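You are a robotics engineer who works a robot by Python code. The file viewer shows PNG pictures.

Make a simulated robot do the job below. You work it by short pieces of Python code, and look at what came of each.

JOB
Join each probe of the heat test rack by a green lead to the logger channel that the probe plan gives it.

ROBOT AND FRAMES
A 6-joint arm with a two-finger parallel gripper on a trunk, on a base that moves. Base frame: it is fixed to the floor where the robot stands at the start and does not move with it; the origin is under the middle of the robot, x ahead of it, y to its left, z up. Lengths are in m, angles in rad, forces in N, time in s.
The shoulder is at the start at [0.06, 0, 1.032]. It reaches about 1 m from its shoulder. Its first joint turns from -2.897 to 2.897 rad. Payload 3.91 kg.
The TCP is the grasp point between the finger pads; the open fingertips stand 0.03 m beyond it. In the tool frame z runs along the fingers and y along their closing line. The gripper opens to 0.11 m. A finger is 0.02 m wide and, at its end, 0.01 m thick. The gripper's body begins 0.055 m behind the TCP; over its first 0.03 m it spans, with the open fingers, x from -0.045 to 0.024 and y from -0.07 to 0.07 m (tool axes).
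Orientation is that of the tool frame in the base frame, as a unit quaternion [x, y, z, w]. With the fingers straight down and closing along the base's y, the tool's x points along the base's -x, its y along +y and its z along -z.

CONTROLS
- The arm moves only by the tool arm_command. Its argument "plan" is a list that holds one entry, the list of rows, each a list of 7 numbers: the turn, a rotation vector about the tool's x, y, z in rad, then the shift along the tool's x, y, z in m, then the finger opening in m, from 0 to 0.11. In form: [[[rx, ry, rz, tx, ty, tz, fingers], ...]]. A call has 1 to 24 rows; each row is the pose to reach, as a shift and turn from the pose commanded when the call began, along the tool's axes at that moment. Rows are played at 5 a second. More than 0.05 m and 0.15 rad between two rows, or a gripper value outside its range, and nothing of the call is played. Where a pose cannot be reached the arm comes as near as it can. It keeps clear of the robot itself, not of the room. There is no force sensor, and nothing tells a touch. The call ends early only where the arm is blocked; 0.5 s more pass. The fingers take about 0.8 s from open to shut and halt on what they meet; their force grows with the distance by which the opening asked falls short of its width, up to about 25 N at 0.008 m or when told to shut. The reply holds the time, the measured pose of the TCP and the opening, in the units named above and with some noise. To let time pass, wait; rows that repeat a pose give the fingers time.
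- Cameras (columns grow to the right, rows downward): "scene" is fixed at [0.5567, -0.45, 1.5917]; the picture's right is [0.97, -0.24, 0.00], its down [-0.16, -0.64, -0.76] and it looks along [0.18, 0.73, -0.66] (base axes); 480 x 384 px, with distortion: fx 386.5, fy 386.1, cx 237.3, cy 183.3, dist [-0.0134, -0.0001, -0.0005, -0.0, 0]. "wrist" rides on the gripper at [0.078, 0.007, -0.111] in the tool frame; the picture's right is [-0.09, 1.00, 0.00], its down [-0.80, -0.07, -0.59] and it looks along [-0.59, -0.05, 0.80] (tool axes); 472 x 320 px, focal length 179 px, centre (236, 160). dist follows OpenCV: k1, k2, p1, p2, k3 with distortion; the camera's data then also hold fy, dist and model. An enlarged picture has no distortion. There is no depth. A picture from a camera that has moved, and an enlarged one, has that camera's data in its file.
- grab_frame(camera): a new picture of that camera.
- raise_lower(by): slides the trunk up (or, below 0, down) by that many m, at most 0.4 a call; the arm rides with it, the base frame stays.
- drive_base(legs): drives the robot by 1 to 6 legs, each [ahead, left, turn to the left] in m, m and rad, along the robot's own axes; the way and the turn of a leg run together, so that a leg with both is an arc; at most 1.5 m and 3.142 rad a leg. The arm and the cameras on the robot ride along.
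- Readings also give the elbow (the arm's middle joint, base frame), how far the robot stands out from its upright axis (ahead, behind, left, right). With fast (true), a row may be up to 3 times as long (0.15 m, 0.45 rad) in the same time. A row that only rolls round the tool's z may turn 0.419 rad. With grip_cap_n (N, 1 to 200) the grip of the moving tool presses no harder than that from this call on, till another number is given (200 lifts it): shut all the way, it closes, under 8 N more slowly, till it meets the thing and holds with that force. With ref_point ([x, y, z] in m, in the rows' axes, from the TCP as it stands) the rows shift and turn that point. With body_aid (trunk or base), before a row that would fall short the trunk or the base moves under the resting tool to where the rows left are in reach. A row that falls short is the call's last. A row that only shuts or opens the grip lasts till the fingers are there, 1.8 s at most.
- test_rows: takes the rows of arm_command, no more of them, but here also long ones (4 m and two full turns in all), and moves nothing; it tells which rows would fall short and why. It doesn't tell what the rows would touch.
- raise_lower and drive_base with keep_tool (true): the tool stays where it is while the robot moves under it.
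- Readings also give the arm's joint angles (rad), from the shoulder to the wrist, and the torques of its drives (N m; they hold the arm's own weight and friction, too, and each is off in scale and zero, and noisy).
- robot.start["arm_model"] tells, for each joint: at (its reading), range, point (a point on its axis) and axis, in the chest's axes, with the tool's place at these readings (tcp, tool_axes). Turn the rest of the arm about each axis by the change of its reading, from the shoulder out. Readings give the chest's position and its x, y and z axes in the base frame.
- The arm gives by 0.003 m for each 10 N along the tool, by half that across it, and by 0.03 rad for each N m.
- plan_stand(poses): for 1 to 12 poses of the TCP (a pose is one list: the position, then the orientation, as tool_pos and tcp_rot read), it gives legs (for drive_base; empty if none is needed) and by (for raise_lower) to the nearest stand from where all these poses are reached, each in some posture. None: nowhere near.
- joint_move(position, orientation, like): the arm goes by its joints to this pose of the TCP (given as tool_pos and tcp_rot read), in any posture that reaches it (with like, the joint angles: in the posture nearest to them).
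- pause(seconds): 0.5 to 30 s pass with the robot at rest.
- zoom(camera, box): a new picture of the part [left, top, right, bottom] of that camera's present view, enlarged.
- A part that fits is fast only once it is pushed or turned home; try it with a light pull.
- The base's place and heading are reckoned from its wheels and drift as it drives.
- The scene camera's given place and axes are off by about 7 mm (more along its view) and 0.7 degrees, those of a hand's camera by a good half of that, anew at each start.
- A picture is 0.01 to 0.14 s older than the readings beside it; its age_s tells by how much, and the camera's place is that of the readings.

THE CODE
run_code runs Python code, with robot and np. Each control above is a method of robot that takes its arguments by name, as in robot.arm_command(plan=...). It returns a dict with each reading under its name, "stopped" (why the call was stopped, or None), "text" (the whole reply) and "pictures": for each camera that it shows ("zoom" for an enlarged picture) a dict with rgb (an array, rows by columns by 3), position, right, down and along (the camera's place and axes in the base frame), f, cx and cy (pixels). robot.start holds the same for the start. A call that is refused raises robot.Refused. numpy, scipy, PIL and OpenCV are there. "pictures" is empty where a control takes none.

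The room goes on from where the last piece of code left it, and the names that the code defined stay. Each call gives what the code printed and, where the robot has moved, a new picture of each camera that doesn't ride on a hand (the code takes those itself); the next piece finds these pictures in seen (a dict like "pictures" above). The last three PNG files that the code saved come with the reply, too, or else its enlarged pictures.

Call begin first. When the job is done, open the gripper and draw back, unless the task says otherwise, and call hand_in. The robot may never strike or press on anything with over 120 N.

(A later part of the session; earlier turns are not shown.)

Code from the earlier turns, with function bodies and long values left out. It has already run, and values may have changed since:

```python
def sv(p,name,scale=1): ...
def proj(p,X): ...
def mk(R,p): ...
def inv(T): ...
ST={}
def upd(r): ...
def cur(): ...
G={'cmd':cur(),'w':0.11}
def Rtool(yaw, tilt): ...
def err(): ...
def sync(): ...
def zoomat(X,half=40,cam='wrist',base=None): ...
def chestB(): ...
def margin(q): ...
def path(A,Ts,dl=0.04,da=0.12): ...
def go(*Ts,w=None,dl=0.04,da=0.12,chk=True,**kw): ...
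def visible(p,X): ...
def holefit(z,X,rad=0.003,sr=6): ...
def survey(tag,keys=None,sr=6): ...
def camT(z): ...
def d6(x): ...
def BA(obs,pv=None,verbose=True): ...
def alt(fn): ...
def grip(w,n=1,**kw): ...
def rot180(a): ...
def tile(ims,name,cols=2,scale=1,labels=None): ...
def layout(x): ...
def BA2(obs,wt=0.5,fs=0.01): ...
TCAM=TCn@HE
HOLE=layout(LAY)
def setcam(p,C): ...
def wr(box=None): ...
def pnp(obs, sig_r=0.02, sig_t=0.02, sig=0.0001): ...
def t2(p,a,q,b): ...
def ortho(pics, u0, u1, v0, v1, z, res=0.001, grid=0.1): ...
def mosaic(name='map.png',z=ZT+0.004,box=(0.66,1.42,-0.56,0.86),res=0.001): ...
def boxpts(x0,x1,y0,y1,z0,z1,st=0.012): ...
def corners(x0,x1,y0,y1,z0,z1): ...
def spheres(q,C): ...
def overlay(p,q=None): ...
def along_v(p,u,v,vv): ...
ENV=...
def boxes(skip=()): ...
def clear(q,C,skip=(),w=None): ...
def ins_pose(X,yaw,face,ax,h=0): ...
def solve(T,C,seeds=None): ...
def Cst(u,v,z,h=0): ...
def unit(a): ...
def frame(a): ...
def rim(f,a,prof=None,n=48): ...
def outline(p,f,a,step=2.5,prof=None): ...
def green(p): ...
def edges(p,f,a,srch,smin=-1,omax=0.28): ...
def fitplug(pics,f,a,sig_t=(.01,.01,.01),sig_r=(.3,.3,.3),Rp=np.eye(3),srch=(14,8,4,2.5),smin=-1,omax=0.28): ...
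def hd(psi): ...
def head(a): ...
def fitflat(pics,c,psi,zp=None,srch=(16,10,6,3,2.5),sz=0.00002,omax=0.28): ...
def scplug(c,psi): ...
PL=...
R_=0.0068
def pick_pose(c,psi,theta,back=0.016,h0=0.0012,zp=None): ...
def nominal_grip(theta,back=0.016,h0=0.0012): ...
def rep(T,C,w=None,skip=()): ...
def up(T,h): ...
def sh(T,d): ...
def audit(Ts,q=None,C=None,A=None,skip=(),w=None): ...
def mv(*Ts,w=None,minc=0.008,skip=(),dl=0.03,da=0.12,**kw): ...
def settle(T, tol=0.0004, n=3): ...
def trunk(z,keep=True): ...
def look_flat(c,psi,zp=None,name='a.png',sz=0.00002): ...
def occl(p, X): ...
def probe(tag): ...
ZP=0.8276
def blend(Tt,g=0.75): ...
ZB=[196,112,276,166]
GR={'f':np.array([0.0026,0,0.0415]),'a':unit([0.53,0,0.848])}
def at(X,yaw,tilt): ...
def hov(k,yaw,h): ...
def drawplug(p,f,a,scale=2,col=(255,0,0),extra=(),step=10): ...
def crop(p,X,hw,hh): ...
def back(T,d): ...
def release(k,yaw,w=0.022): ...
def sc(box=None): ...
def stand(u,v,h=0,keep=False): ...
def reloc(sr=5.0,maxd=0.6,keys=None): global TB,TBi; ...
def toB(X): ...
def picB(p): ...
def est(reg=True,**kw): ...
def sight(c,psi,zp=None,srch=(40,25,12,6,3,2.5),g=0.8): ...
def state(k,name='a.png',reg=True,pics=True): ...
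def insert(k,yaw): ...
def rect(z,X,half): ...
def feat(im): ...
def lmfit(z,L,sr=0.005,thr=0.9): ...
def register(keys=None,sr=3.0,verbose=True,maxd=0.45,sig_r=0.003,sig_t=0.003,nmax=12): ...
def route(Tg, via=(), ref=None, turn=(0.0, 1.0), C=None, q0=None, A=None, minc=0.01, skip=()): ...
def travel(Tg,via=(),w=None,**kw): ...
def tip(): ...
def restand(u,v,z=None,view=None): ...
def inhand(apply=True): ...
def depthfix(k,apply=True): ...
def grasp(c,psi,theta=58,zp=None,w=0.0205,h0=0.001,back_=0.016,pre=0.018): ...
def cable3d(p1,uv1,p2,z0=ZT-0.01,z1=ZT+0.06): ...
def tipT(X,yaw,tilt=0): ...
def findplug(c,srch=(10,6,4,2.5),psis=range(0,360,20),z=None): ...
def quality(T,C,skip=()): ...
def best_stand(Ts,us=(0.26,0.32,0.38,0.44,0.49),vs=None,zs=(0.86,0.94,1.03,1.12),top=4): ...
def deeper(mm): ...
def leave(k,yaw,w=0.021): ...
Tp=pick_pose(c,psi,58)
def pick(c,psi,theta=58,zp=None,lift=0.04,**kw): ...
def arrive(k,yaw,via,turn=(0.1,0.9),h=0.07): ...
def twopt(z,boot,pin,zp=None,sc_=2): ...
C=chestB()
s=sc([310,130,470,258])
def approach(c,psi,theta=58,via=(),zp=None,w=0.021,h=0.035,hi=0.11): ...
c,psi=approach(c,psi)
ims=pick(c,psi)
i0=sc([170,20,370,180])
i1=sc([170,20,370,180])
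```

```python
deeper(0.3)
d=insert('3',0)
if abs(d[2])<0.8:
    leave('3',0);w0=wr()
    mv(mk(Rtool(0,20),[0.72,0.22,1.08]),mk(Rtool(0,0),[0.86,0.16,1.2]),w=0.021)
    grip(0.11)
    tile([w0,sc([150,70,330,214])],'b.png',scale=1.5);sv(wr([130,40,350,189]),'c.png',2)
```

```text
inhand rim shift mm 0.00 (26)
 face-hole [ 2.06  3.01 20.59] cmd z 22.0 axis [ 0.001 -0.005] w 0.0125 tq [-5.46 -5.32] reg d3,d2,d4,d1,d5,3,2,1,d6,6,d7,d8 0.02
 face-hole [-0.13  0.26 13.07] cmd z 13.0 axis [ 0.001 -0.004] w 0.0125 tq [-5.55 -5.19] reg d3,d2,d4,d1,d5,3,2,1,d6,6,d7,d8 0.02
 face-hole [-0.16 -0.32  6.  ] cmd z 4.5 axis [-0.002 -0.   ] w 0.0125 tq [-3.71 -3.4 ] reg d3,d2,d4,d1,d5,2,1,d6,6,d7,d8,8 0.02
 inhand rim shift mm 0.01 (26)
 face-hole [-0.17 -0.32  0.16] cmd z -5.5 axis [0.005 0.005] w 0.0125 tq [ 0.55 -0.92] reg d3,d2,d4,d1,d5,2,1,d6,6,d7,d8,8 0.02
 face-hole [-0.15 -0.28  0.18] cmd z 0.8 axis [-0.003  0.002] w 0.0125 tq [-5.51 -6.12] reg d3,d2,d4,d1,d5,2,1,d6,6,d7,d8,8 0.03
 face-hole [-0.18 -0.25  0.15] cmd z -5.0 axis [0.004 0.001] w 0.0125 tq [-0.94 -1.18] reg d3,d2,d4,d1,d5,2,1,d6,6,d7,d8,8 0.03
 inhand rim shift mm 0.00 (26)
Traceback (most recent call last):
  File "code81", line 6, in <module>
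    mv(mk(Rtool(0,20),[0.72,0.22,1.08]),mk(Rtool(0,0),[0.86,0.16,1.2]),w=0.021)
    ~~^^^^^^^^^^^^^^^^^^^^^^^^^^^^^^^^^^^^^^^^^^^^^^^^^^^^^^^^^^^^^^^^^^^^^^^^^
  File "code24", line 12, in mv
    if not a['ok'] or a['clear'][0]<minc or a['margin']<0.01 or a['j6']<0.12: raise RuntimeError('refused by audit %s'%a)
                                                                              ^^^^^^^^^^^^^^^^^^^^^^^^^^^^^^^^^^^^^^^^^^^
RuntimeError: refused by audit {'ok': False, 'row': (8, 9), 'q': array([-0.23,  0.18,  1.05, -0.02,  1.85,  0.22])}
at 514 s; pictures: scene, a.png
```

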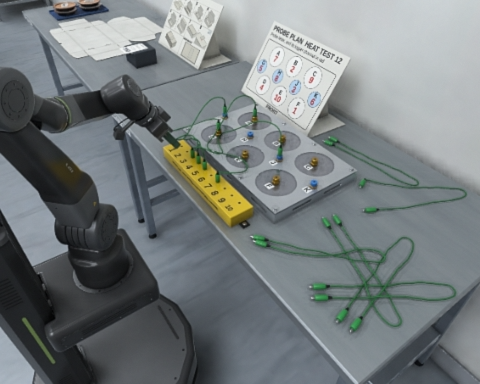

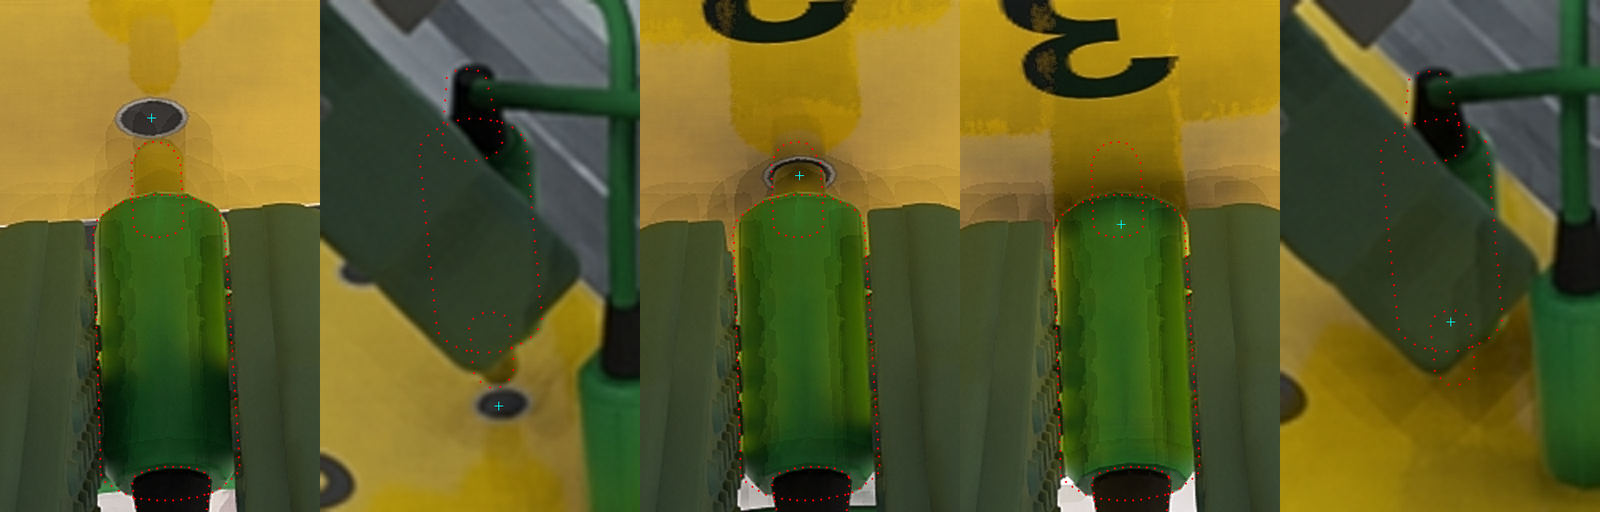

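```python
mv(mk(Rtool(0,20),[0.72,0.22,1.08]));trunk(1.1)
mv(mk(Rtool(0,0),[0.86,0.14,1.17]),w=0.11)
sv(sc([150,70,330,214]),'b.png',2);sv(wr([130,30,350,179]),'c.png',2)
s=sc([310,130,470,258]);sv(s,'a.png',1.5)
PL['R3b']=scplug(*PL['R3b'])[:2];PL['R3a']=twopt(s,(246,220),(226,260),sc_=1.5)
for st in[(0.52,-0.12,1.12),(0.52,0.1,1.12)]:
    for k in('R3b','R3a'):
        for th in(58,52,47,42):print(st,k,th,rep(pick_pose(*PL[k],th),Cst(*st)))
```

```text
[ 1.176  -0.1071  0.8276] -156.2 ([24], 0.38) len 47.7
(0.52, -0.12, 1.12) R3b 58 []
(0.52, -0.12, 1.12) R3b 52 [([0.14, 1.48, 0.6, 0.28, 1.93, 0.31], (0.0344, 'table', 'hand'))]
(0.52, -0.12, 1.12) R3b 47 [([0.13, 1.42, 0.69, 0.26, 1.81, 0.3], (0.0431, 'table', 'hand'))]
(0.52, -0.12, 1.12) R3b 42 [([0.13, 1.37, 0.78, 0.24, 1.69, 0.29], (0.0514, 'table', 'hand'))]
(0.52, -0.12, 1.12) R3a 58 []
(0.52, -0.12, 1.12) R3a 52 []
(0.52, -0.12, 1.12) R3a 47 [([-0.19, 1.59, 0.36, -0.18, 1.99, -0.23], (0.0342, 'rack', 'hand'))]
(0.52, -0.12, 1.12) R3a 42 [([-0.19, 1.52, 0.49, -0.16, 1.85, -0.21], (0.034, 'rack', 'hand'))]
(0.52, 0.1, 1.12) R3b 58 []
(0.52, 0.1, 1.12) R3b 52 []
(0.52, 0.1, 1.12) R3b 47 []
(0.52, 0.1, 1.12) R3b 42 [([0.42, 1.58, 0.31, 0.04, 1.98, 0.06], (0.0514, 'table', 'hand'))]
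(0.52, 0.1, 1.12) R3a 58 []
(0.52, 0.1, 1.12) R3a 52 []
(0.52, 0.1, 1.12) R3a 47 [([0.11, 1.64, 0.3, -0.4, 1.93, -0.52], (0.0342, 'rack', 'hand'))]
(0.52, 0.1, 1.12) R3a 42 [([0.12, 1.56, 0.43, -0.35, 1.8, -0.49], (0.034, 'rack', 'hand'))]
at 522 s; pictures: scene, b.png, c.png, a.png
```

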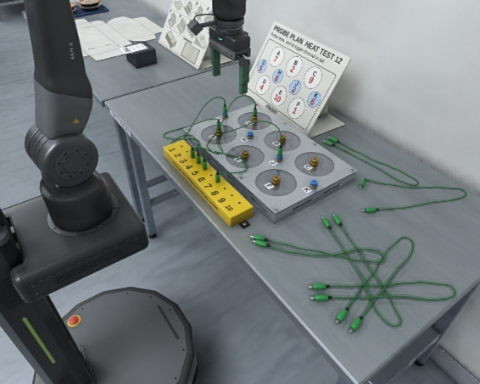

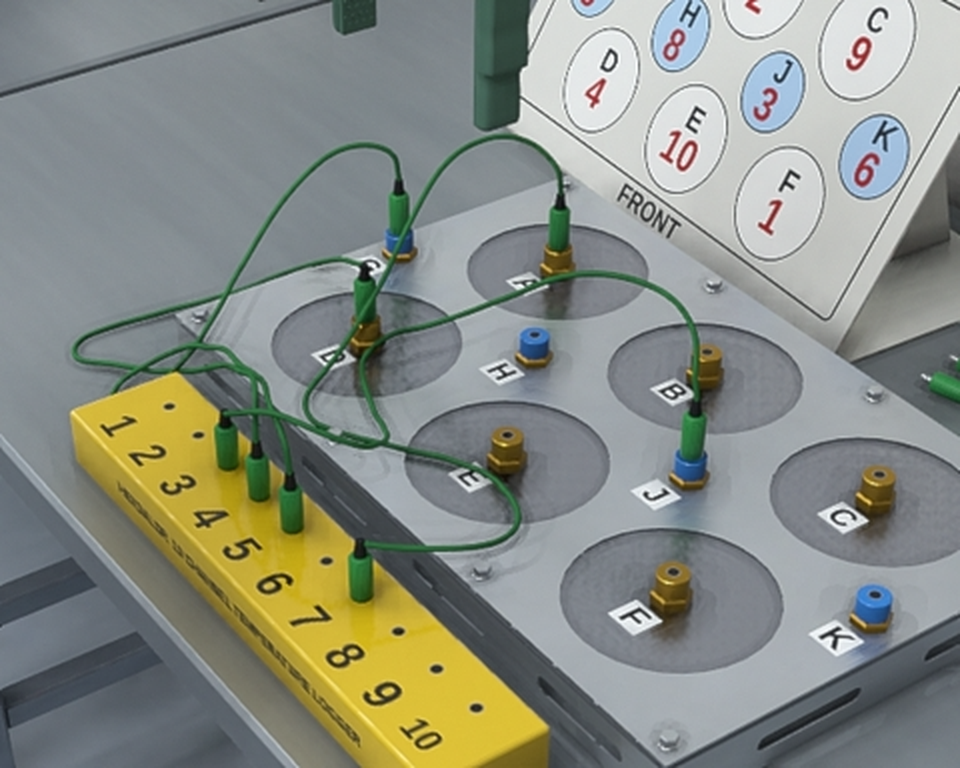

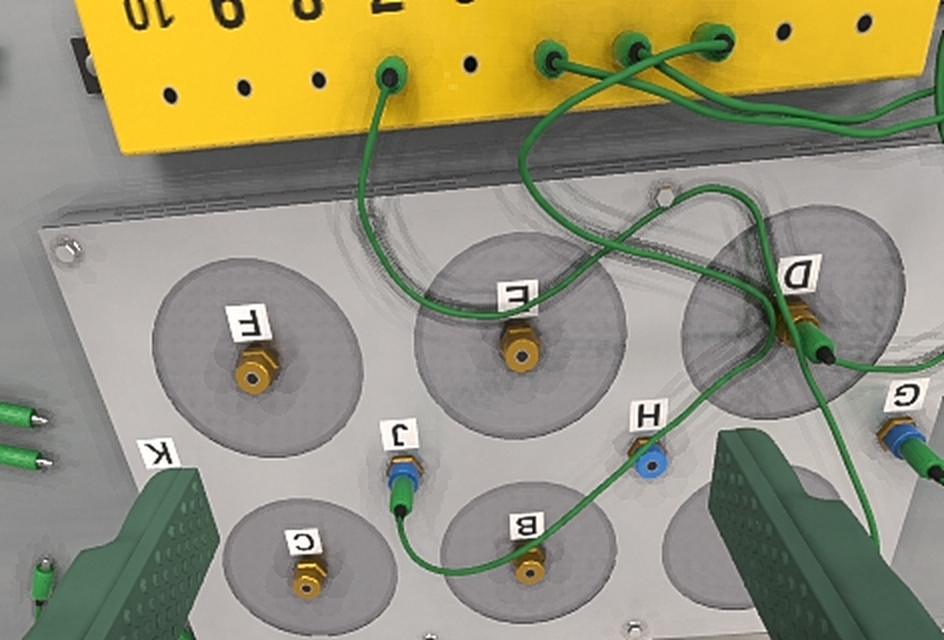

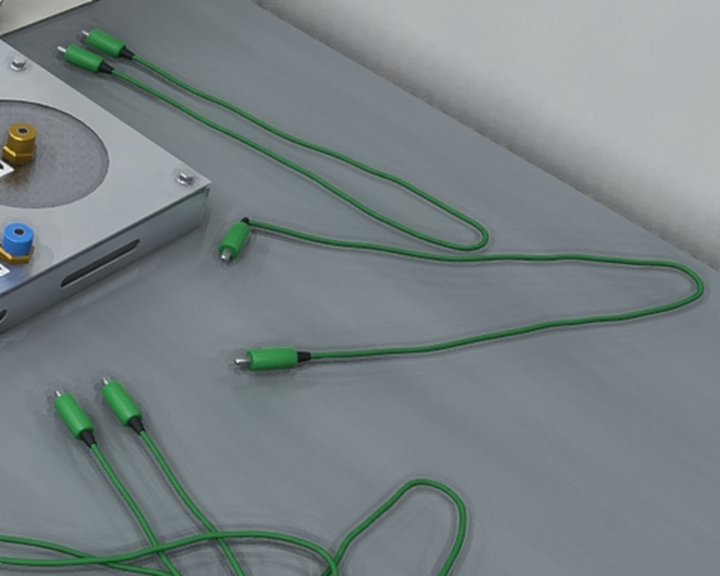

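```python
def BK(theta): return 0.02*np.cos(np.radians(theta))+0.0053
def pick_pose(c,psi,theta,back=None,h0=0.001,zp=None):
    back=BK(theta) if back is None else back
    R=Rtool(psi+180,-theta);a=hd(psi)
    corner=np.array([c[0],c[1],(ZP if zp is None else zp)-R_+h0])+a*(0.015-back)
    return mk(R,corner-R@np.array([-0.01,0,0.03]))
def pick(c,psi,theta=58,zp=None,lift=0.04,back_=None,**kw):
    ims=grasp(c,psi,theta,zp,back_=BK(theta) if back_ is None else back_,**kw)
    mv(up(G['cmd'],lift),dl=0.012);inhand();return ims
travel(mk(Rtool(0,0),[0.78,0.22,1.16]))
stand(0.38,-0.12);reloc(sr=6.0)
stand(0.52,-0.12);trunk(1.12);reloc(sr=4.0);print(chestB()[:3,3])
c,psi=PL['R3a'];th=43
Tp=pick_pose(c,psi,th);C=chestB()
print(rep(Tp,C,w=0.019),rep(up(Tp,0.05),C))
fn,an=nominal_grip(th,BK(th),0.001);print(fn,an)
for yaw in(60,75,90):print(yaw,rep(ins_pose(HOLE['F'],yaw,fn,an),Cst(0.52,-0.12,1.0)))
```

```text
route (0.3126, 'plug5', 'hand') j6 1.23 q [-0.39  0.17  1.74  0.    1.23  0.39]
chest [ 0.3777 -0.1185  1.0978]
reg d10,d9,10,9,d8,8,d7,d6,F,6,lF,d5 0.02 true-read [ 1.012  -3.4206  1.8569] [-0.0181 -0.013   0.1458]
Traceback (most recent call last):
  File "code83", line 13, in <module>
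    stand(0.52,-0.12);trunk(1.12);reloc(sr=4.0);print(chestB()[:3,3])
    ~~~~~^^^^^^^^^^^^
  File "code36", line 8, in stand
    assert u<=0.50
           ^^^^^^^
AssertionError
at 525 s; pictures: scene, 2405_zoom.png, 2406_zoom.png, 2407_zoom.png
```

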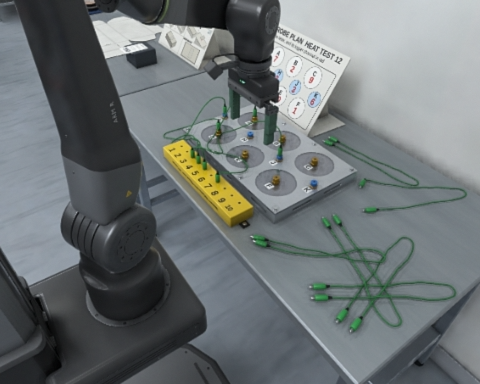

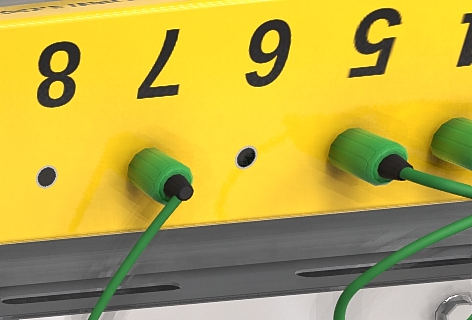

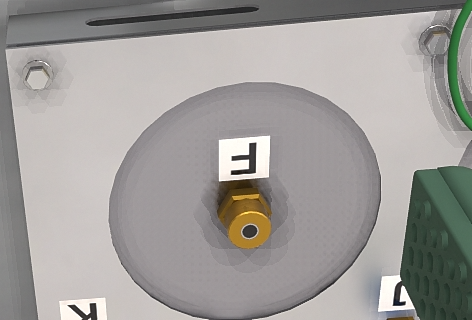

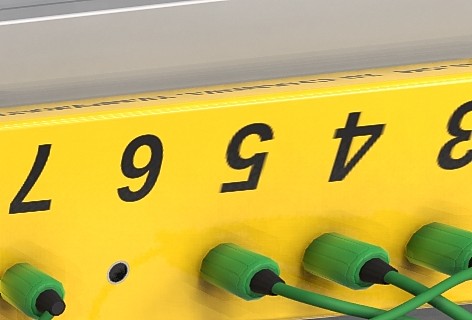

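```python
def stand(u,v,h=0,keep=False):
    C=chestB();d=C[:3,:3].T@np.array([u-C[0,3],v-C[1,3],0]);dh=h-np.arctan2(C[1,0],C[0,0])
    assert u<=0.521
    legs=[[float(d[0]),float(d[1]),0.0]]
    if abs(dh)>0.03: legs.append([0,0,float(dh)])
    upd(robot.drive_base(legs=legs,keep_tool=keep));sync();print('chest',chestB()[:3,3])
stand(0.52,-0.12);trunk(1.12);reloc(sr=4.0);print(chestB()[:3,3])
c,psi=PL['R3a'];th=43
Tp=pick_pose(c,psi,th);C=chestB()
print(rep(Tp,C,w=0.019),rep(up(Tp,0.05),C))
fn,an=nominal_grip(th,BK(th),0.001);print(fn,an)
for yaw in(60,75,90):print(yaw,rep(ins_pose(HOLE['F'],yaw,fn,an),Cst(0.52,-0.12,1.0)))
sv(wr(),'a.png')
```

```text
chest [ 0.515  -0.1195  1.0995]
reg F,lF,K,lK,E,lJ,C,lC,B,lB,H,lH 0.02 true-read [ 2.0478 -0.1239  2.24  ] [-0.0716 -0.0928 -0.0152]
[ 0.5163 -0.119   1.1174]
[([-0.2, 1.55, 0.41, -0.16, 1.91, -0.22], (0.0004, 'rack', 'hand'))] [([-0.2, 1.47, 0.46, -0.17, 1.95, -0.23], (0.0571, 'wall', 'arm4'))]
[ 0.0085 -0.      0.0393] [ 0.7314 -0.      0.682 ]
60 [([0.01, 0.46, 2.03, 1.38, 0.7, -2.2], (0.0598, 'rack', 'hand'))]
75 [([0.02, 0.52, 1.93, 1.17, 0.88, -2.2], (0.0562, 'postK', 'hand'))]
90 [([0.01, 0.58, 1.82, 1.0, 1.05, -2.24], (0.0523, 'postK', 'hand'))]
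at 528 s; pictures: scene, a.png
```

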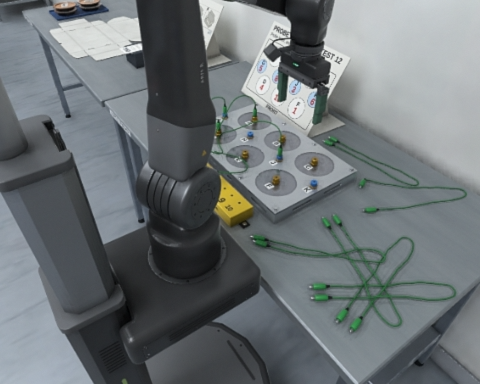

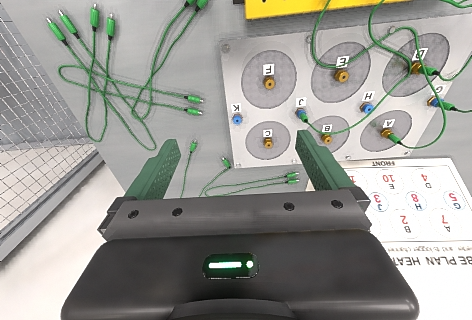

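```python
def grasp(c,psi,theta=58,zp=None,w=0.0205,h0=0.001,back_=0.016,pre=0.018,side=0.0):
    zp=ZP if zp is None else zp;c=np.array([c[0],c[1],zp]);off=side*hd(psi+90)
    Tp=sh(pick_pose(c,psi,theta,back_,h0,zp),off)
    go(up(Tp,pre),Tp,dl=0.012,w=w)
    for it in range(2):
        Tt=est();z0=setcam(wr(ZB),Tt@TCAM)
        fa,a0,qa=fitplug([z0],c+0.015*hd(psi),hd(psi),(.005,.005,.00002),(1e-4,1e-4,.2))
        fb,_,qb=fitplug([z0],fa,a0,(.005,.005,.005),(1e-4,1e-4,.2),srch=(4,2.5))
        Ti=inv(Tt);fa_t=(Ti@np.r_[fa,1])[:3];fb_t=(Ti@np.r_[fb,1])[:3];a_t=Ti[:3,:3]@a0
        f=0.3*fa_t+0.7*fb_t;fn,an=nominal_grip(theta,back_,h0);e=Tt[:3,:3]@(f-fn)+off
        print('byz',fa_t,qa,'byscale',fb_t,qb,'dz %.2f'%((fb[2]-fa[2])*1000),'a',a_t,'off',(e*1000).round(1))
        if abs(fa_t[1])>0.0035+abs(side) or qb[1]>0.8 or abs(fb[2]-fa[2])>0.006:
            sv({'rgb':drawplug(z0,fa,a0)},'a.png');raise RuntimeError('plug not as expected')
        if it==0 and(e[2]<-0.0017 or np.linalg.norm(e[:2])>0.0022):
            e[2]=min(0,e[2]+0.0006);go(sh(G['cmd'],e))
        else:break
    grip(0.0);print('width',ST['width'])
    f[1]=-0.0001;GR['f']=f;GR['a']=unit([a_t[0],0,a_t[2]])
    z1=setcam(wr(ZB),TCAM);print('GR',GR)
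    assert 0.0105<ST['width']<0.0145
    return [drawplug(z0,fb,a0,1),drawplug(z1,GR['f'],GR['a'],1)]
def inhand(apply=True):
    z=setcam(wr(ZB),TCAM)
    E=[e for e in edges(z,GR['f'],GR['a'],10,smin=-0.0008) if e[1][1]<-0.8]
    if len(E)<6: print(' inhand: no rim');return None
    d=np.median([np.dot(e[2]-proj(z,e[0])[0],e[1]) for e in E])
    mm=d*np.dot(GR['f']-z['position'],z['along'])/z['f']
    if apply: GR['f']=GR['f']-mm*np.array(z['down'])*[1,0,1]
    print(' inhand rim shift mm %.2f (%d)'%(mm*1000,len(E)));return mm
travel(up(Tp,0.06),via=[(1.12,-0.13,1.0)],w=0.02)
mv(up(Tp,0.04))
c,psi,im=sight(c,psi);tile([im,wr()],'a.png',scale=1.5)
tab=ENV.pop('table')
for sd in(0,0.002):print(rep(sh(pick_pose(c,psi,th),sd*hd(psi+90)),chestB(),w=0.02))
ENV['table']=tab
```

```text
route (0.0571, 'wall', 'arm4') j6 1.21 q [-0.2   1.45  0.47 -0.17  1.96 -0.23]
plug [ 1.1778 -0.107   0.8276] -156.8 ([166], 0.16) shift [ 1.8  0.1 -0. ]
[([-0.19, 1.55, 0.42, -0.16, 1.91, -0.22], (0.0023, 'rack', 'hand'))]
[([-0.19, 1.55, 0.41, -0.16, 1.91, -0.22], (0.0031, 'rack', 'hand'))]
at 532 s; pictures: scene, a.png
```

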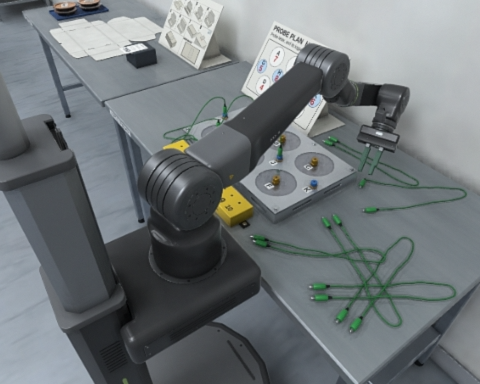

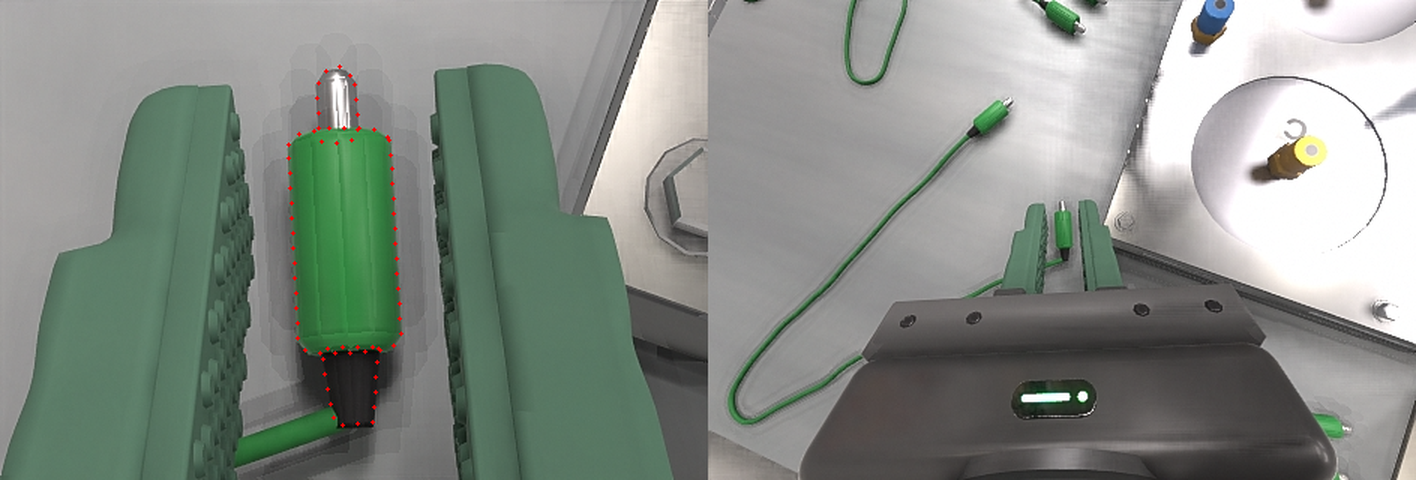

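```python
ims=pick(c,psi,th,side=0.0015,w=0.02,lift=0.03)
arrive('F',75,[(1.12,-0.125,0.92),(1.0,-0.10,0.96)])
tile([ims[1],wr()],'b.png');sv(sc([240,110,480,302]),'c.png',2)
```

```text
byz [0.0093 0.001  0.039 ] ([205], 0.18) byscale [0.0087 0.001  0.0402] ([206], 0.2) dz -1.26 a [ 0.7292 -0.0028  0.6843] off [-0.3 -0.7 -0.1]
width 0.0123
GR {'f': array([ 0.0089, -0.0001,  0.0398]), 'a': array([0.7292, 0.    , 0.6843])}
 inhand rim shift mm 0.54 (30)
route (0.0605, 'wall', 'arm4') j6 0.84 q [ 0.03  0.65  1.93  1.26  0.84 -2.37]
 inhand rim shift mm -0.15 (30)
 depthfix: boot not clear []
 face-hole [-0.58 -4.32 21.04] cmd z 22.1 axis [-0.001 -0.   ] w 0.0123 tq [-17.75  -0.11] reg lK,K,F,lF,9,d9,d8,C,lJ,d7 0.05
at 544 s; pictures: scene, a.png, b.png, c.png
```

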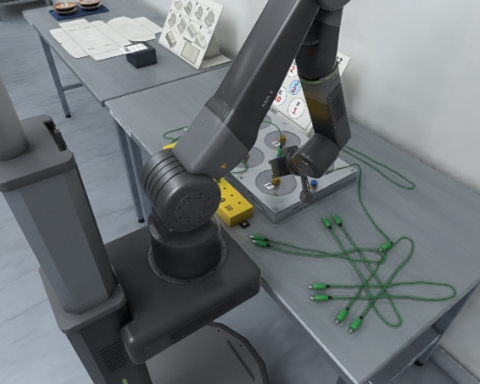

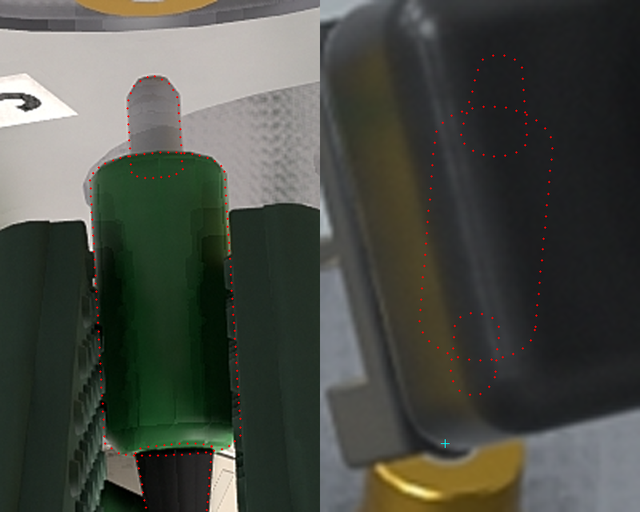

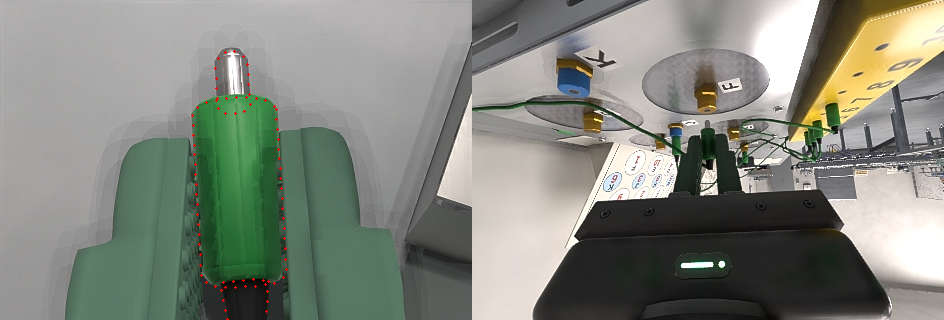

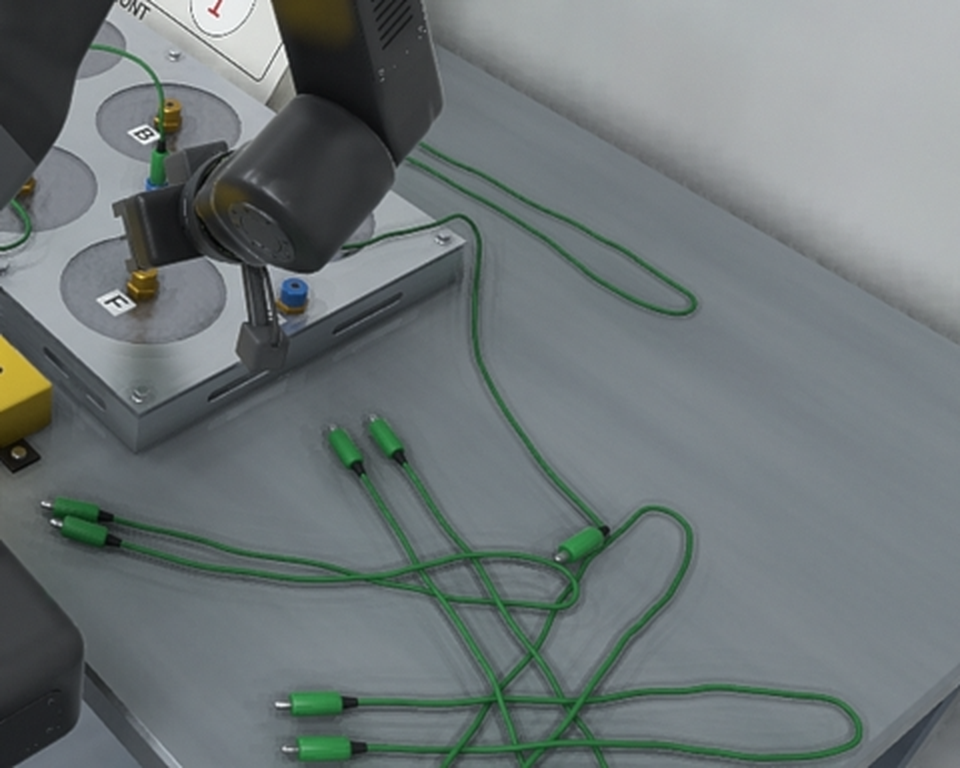

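```python
d=insert('F',75)
if abs(d[2])<0.8:
    leave('F',75)
    mv(up(G['cmd'],0.10))
    travel(mk(Rtool(-20,0),[1.0,-0.28,1.03]),w=0.11)
    PW=wr();sv(PW,'b.png',2);sv(zoomat(np.array([1.05,-0.31,ZP]),half=60,base=PW),'c.png',2)
```

```text
inhand rim shift mm 0.01 (29)
 face-hole [-0.58 -4.32 21.03] cmd z 22.1 axis [-0.001 -0.   ] w 0.0123 tq [-17.75  -0.11] reg lK,K,F,lF,9,d9,d8,C,lJ,d7 0.05
 face-hole [ 0.04 -0.54 12.87] cmd z 13.0 axis [-0.002 -0.002] w 0.0123 tq [-17.85   0.22] reg lK,K,F,lF,9,d9,d8,lJ,d7 0.04
 face-hole [-0.04 -0.26  5.89] cmd z 4.5 axis [0.008 0.007] w 0.0123 tq [-16.07   1.31] reg lK,K,lF,d9,d8,lJ 0.04
 inhand rim shift mm -0.06 (30)
 face-hole [-0.04 -0.37  0.01] cmd z -5.5 axis [0.007 0.015] w 0.0123 tq [-11.51   0.81] reg lK,K,lF,d9,d8 0.05
 face-hole [ 0.   -0.31  0.01] cmd z 0.8 axis [0.003 0.007] w 0.0123 tq [-17.9    0.57] reg lK,K,lF,d9,d8 0.04
 face-hole [-0.04 -0.34  0.01] cmd z -5.0 axis [0.009 0.014] w 0.0123 tq [-10.8    1.99] reg lK,K,lF,d9,d8 0.05
 inhand rim shift mm -0.21 (30)
route (0.2202, 'plugF', 'hand') j6 0.89 q [0.21 0.6  1.65 0.   0.89 0.13]
at 558 s; pictures: scene, a.png, b.png, c.png
```

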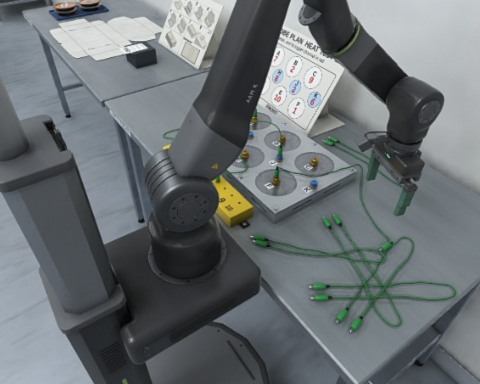

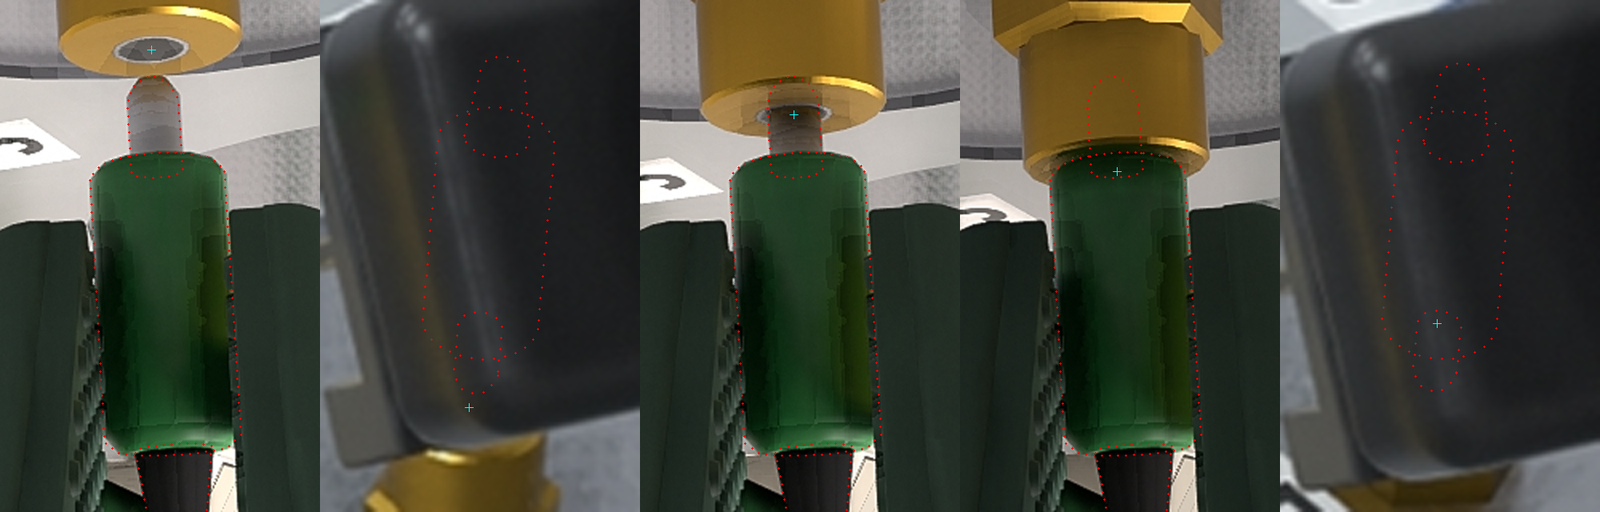

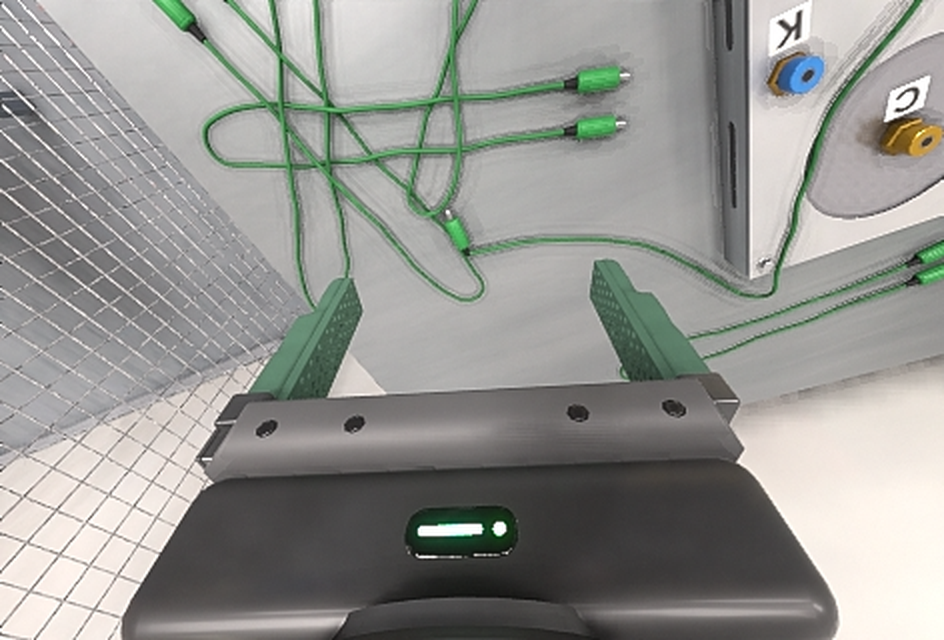

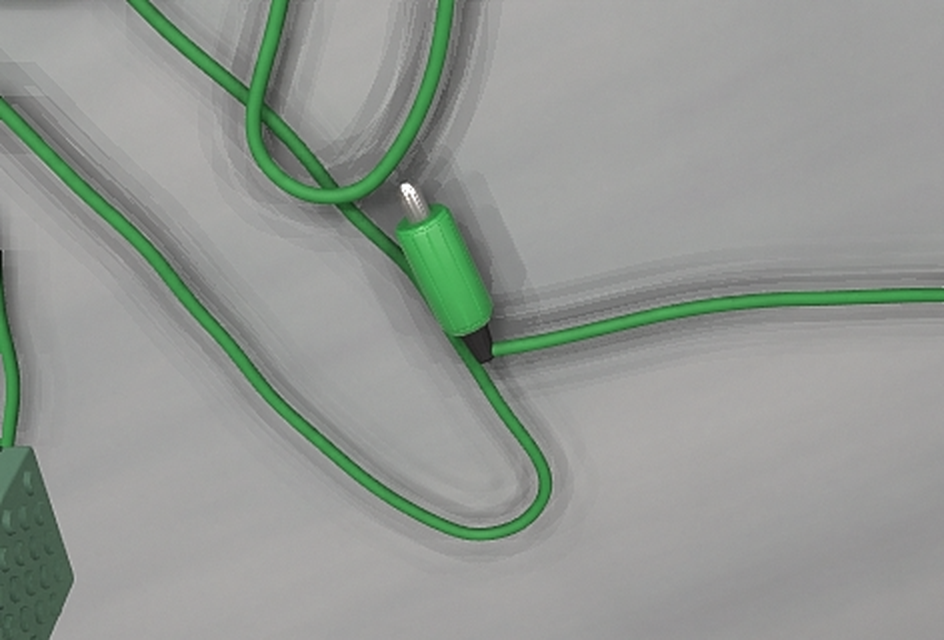

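```python
z=zoomat(np.array([1.05,-0.31,ZP]),half=60,base=PW)
c,psi=twopt(z,(483,360),(406,183))
for th in(58,54,50):print(th,rep(pick_pose(c,psi,th),chestB()),rep(up(pick_pose(c,psi,th),0.06),chestB()))
c3=c+[0.0,0.05,0]
for ps in(170,150):print(ps,rep(pick_pose(c3,ps,56),chestB()))
```

```text
[ 1.0368 -0.3106  0.8276] 177.8 ([65], 0.22) len 47.7
58 [([0.19, 1.47, 0.76, -0.14, 1.91, -0.13], (0.0235, 'table', 'hand'))] [([0.19, 1.36, 0.82, -0.15, 1.96, -0.14], (0.0835, 'table', 'hand'))]
54 [([0.19, 1.43, 0.82, -0.14, 1.82, -0.13], (0.0307, 'table', 'hand'))] [([0.19, 1.32, 0.87, -0.14, 1.88, -0.14], (0.0907, 'table', 'hand'))]
50 [([0.19, 1.39, 0.88, -0.13, 1.74, -0.13], (0.0377, 'table', 'hand'))] [([0.19, 1.28, 0.92, -0.13, 1.8, -0.14], (0.0977, 'table', 'hand'))]
170 [([0.15, 1.43, 0.82, 0.01, 1.87, 0.01], (0.0271, 'table', 'hand'))]
150 [([0.26, 1.42, 0.8, 0.22, 1.87, 0.21], (0.0271, 'table', 'hand'))]
at 558 s; pictures: 2590_zoom.png
```

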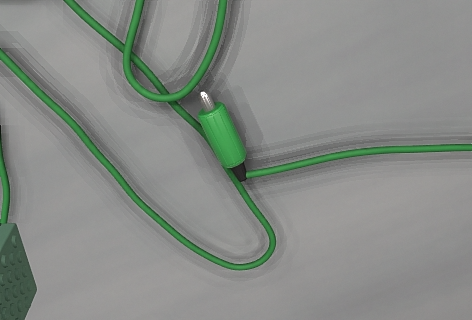

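```python
th=56;Tp=pick_pose(c,psi,th)
travel(up(Tp,0.06),w=0.021);mv(up(Tp,0.035))
c,psi,im=sight(c,psi)
Th=pick_pose(c,psi,th,h0=0.0042)
go(up(Th,0.015),Th,dl=0.01);i0=wr(ZB)
grip(0.0);print(ST['width']);i1=wr(ZB)
go(sh(Th,[0.003,0.03,0.001]),dl=0.006);i2=wr(ZB);print(ST['width'])
tile([im,i0,i1,i2],'a.png',scale=1.3);sv(wr(),'b.png',1.5)
```

```text
route (0.0871, 'table', 'hand') j6 0.95 q [ 0.19  1.34  0.85 -0.14  1.92 -0.14]
plug [ 1.036  -0.3109  0.8276] 178.4 ([136], 0.15) shift [-0.8 -0.3 -0. ]
0.0123
0.0123
at 564 s; pictures: scene, a.png, b.png
```

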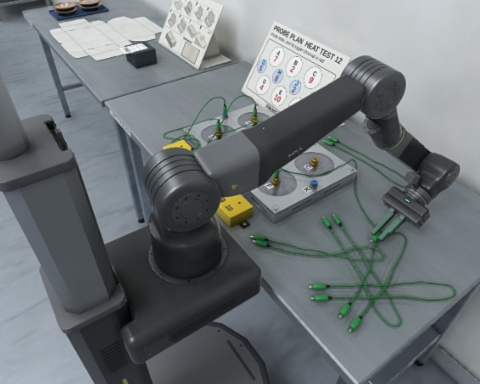

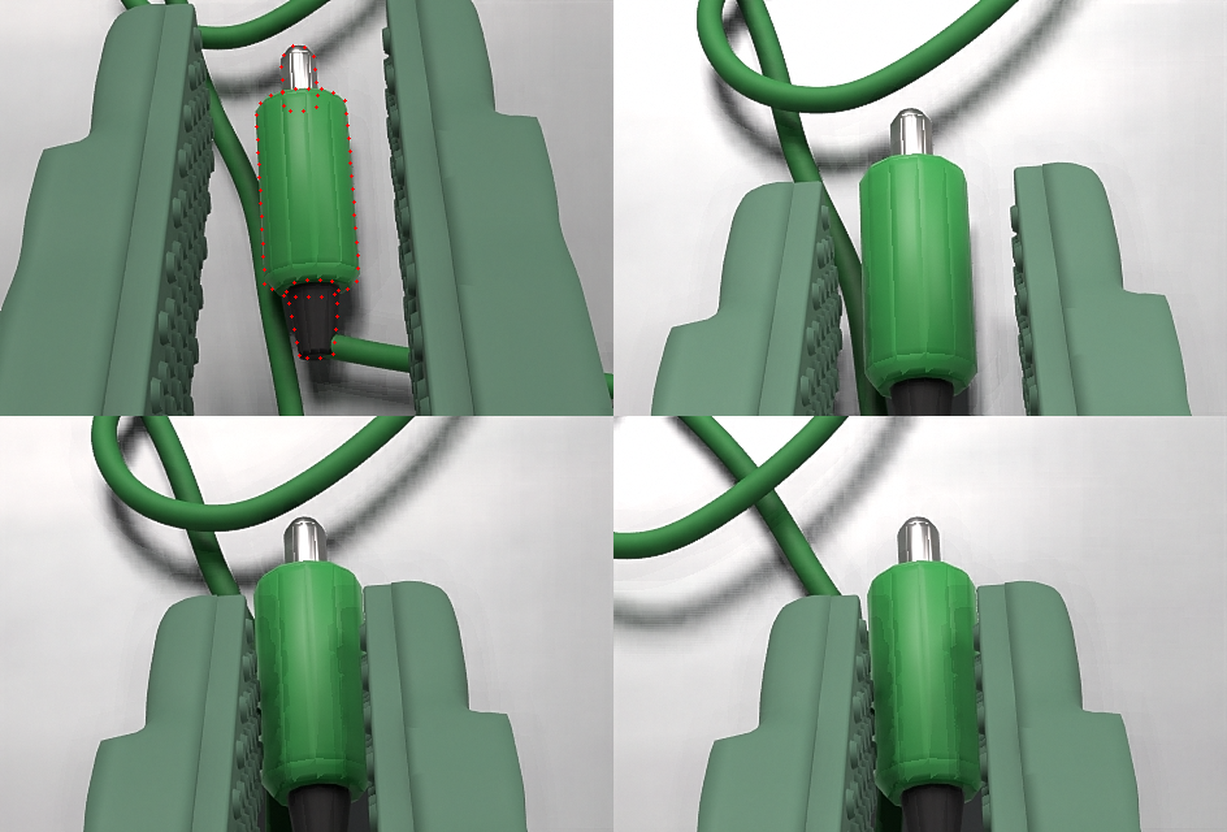

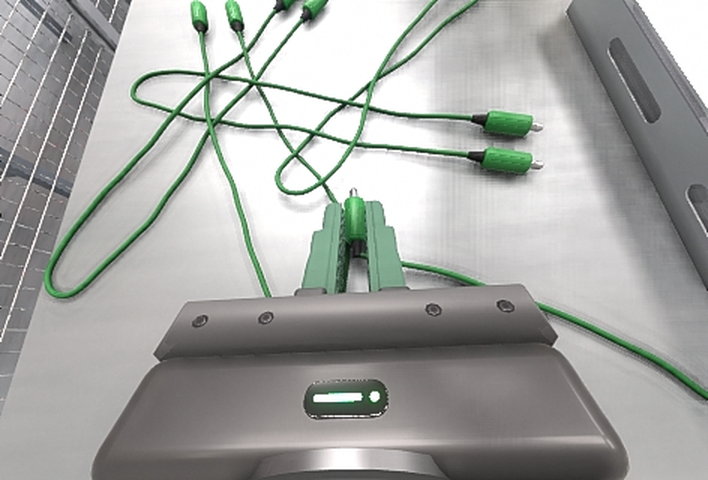

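```python
go(sh(Th,[0.003,0.03,0.0]));grip(0.03);upd(robot.pause(seconds=1.0));i0=wr(ZB);s0=sc([350,215,430,279])
tile([i0,s0],'a.png',scale=1.7);sv(wr(),'b.png',1.5)
```

```text
at 566 s; pictures: scene, a.png, b.png
```

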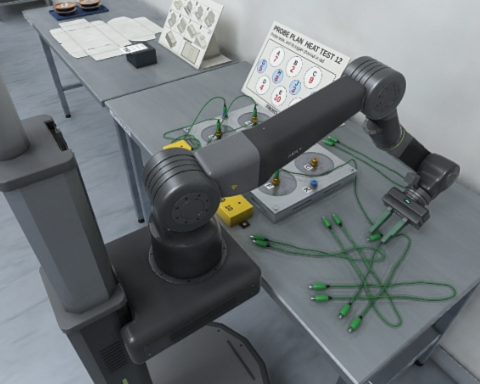

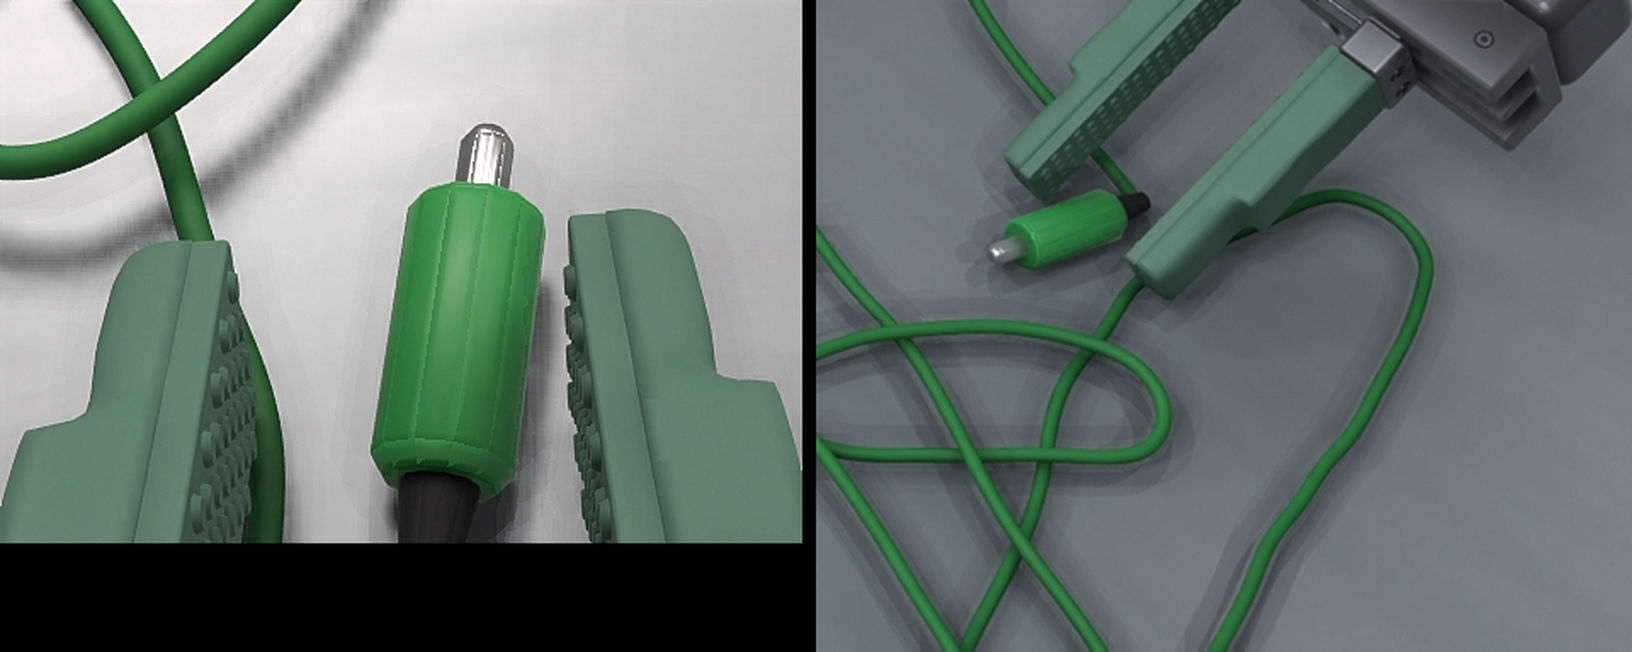

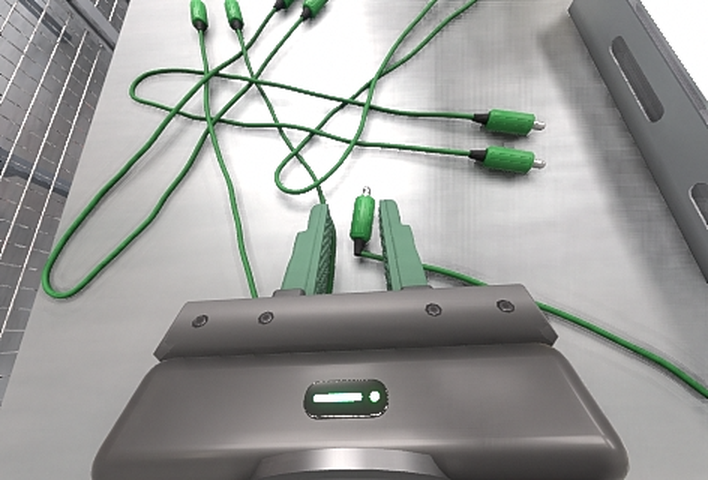

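```python
Tt=est();z=setcam(wr(ZB),Tt@TCAM)
c,psi=twopt(z,(433,575),(489,123),sc_=1.7)
go(up(G['cmd'],0.014),dl=0.01)
Th=pick_pose(c,psi,th,h0=0.0052)
go(up(Th,0.013),w=0.018)
c,psi,im=sight(c,psi,srch=(15,8,4,2.5));Th=pick_pose(c,psi,th,h0=0.0052)
go(Th,dl=0.008);i0=wr(ZB)
grip(0.0);print(ST['width'])
go(sh(Th,[0.01,0.03,0.001]),dl=0.006);i2=wr(ZB);print(ST['width'])
tile([im,i0,i2,wr()],'a.png',scale=1.3)
```

```text
[ 1.0361 -0.2746  0.8276] 168.1 ([171], 0.13) len 47.5
plug [ 1.0376 -0.2726  0.8276] 168.2 ([163], 0.22) shift [ 1.5  2.  -0. ]
0.0124
0.0124
at 571 s; pictures: scene, a.png
```

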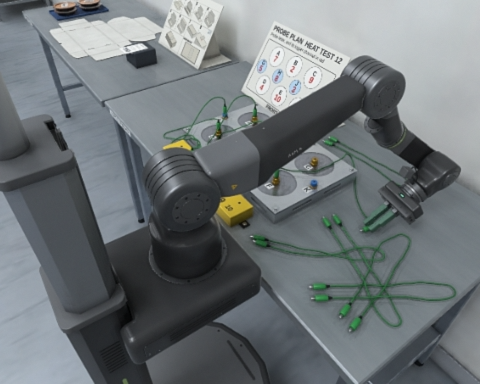

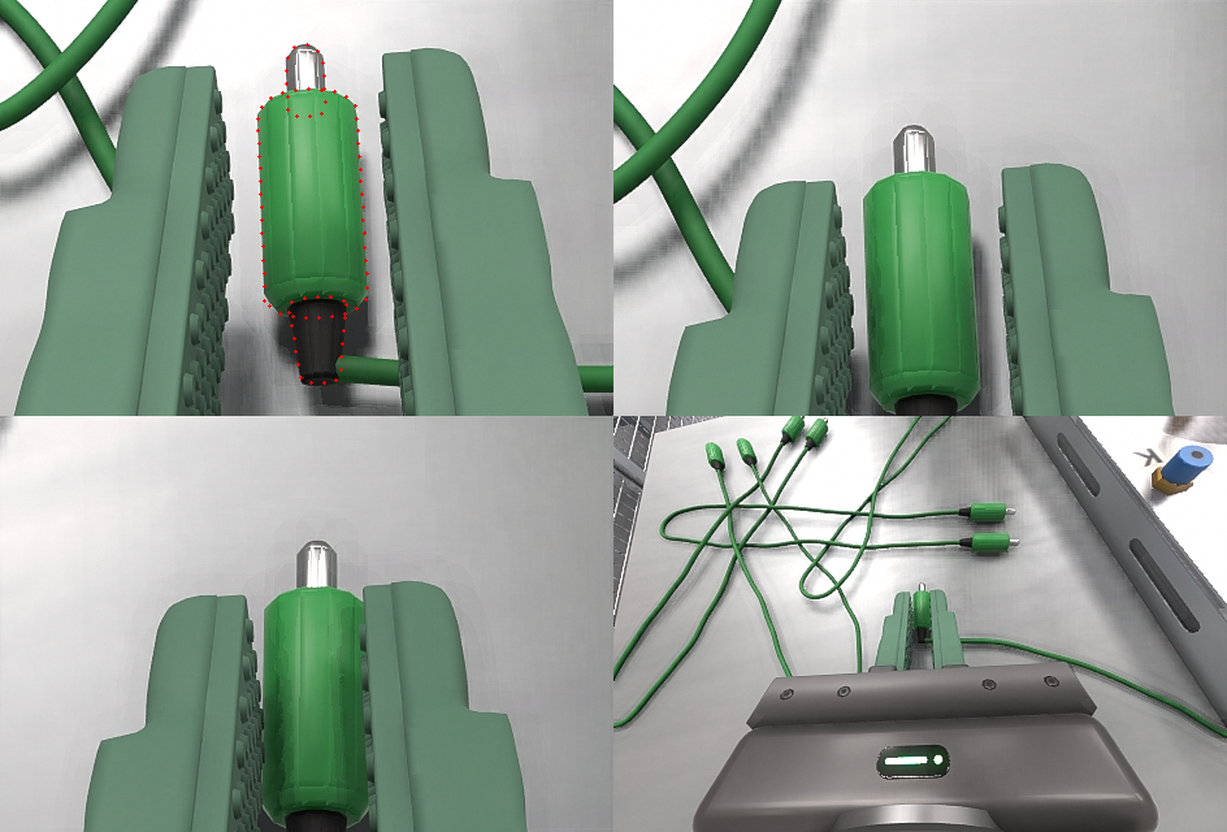

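```python
go(sh(Th,[0.01,0.03,0.0]));grip(0.0195);upd(robot.pause(seconds=0.5))
c=c+[0.01,0.03,0]
c,psi,im=sight(c,psi,srch=(25,15,8,4,2.5))
ims=pick(c,psi,th,pre=0.003,w=0.0195,lift=0.03)
travel(at([0.96,0.02,1.27],0,25),via=[(1.03,-0.22,0.98),(1.0,-0.12,1.18)],ref=GR['f'],turn=(0.05,0.9))
stand(0.36,0.20,keep=True);trunk(0.92)
tile([im]+ims,'a.png',cols=3);sv(sc([150,0,390,240]),'b.png',2)
```

```text
plug [ 1.0482 -0.2435  0.8276] 162.5 ([176], 0.24) shift [ 0.6 -0.9 -0. ]
byz [0.0039 0.0007 0.0405] ([173], 0.51) byscale [0.0027 0.0006 0.0428] ([176], 0.12) dz -2.30 a [ 0.5562 -0.0003  0.8311] off [-0.7  0.9 -1.7]
byz [0.0043 0.0005 0.0401] ([173], 0.52) byscale [0.0032 0.0004 0.0423] ([176], 0.14) dz -2.19 a [ 0.5564 -0.0001  0.8309] off [-0.6  0.7 -1.1]
width 0.0124
GR {'f': array([ 0.0035, -0.0001,  0.0417]), 'a': array([0.5564, 0.    , 0.8309])}
 inhand rim shift mm 0.07 (28)
route (0.0856, 'table', 'hand') j6 1.09 q [-0.67  0.    1.62 -0.29  1.18  0.73]
chest [0.3701 0.1863 1.1167]
at 592 s; pictures: scene, a.png, b.png
```

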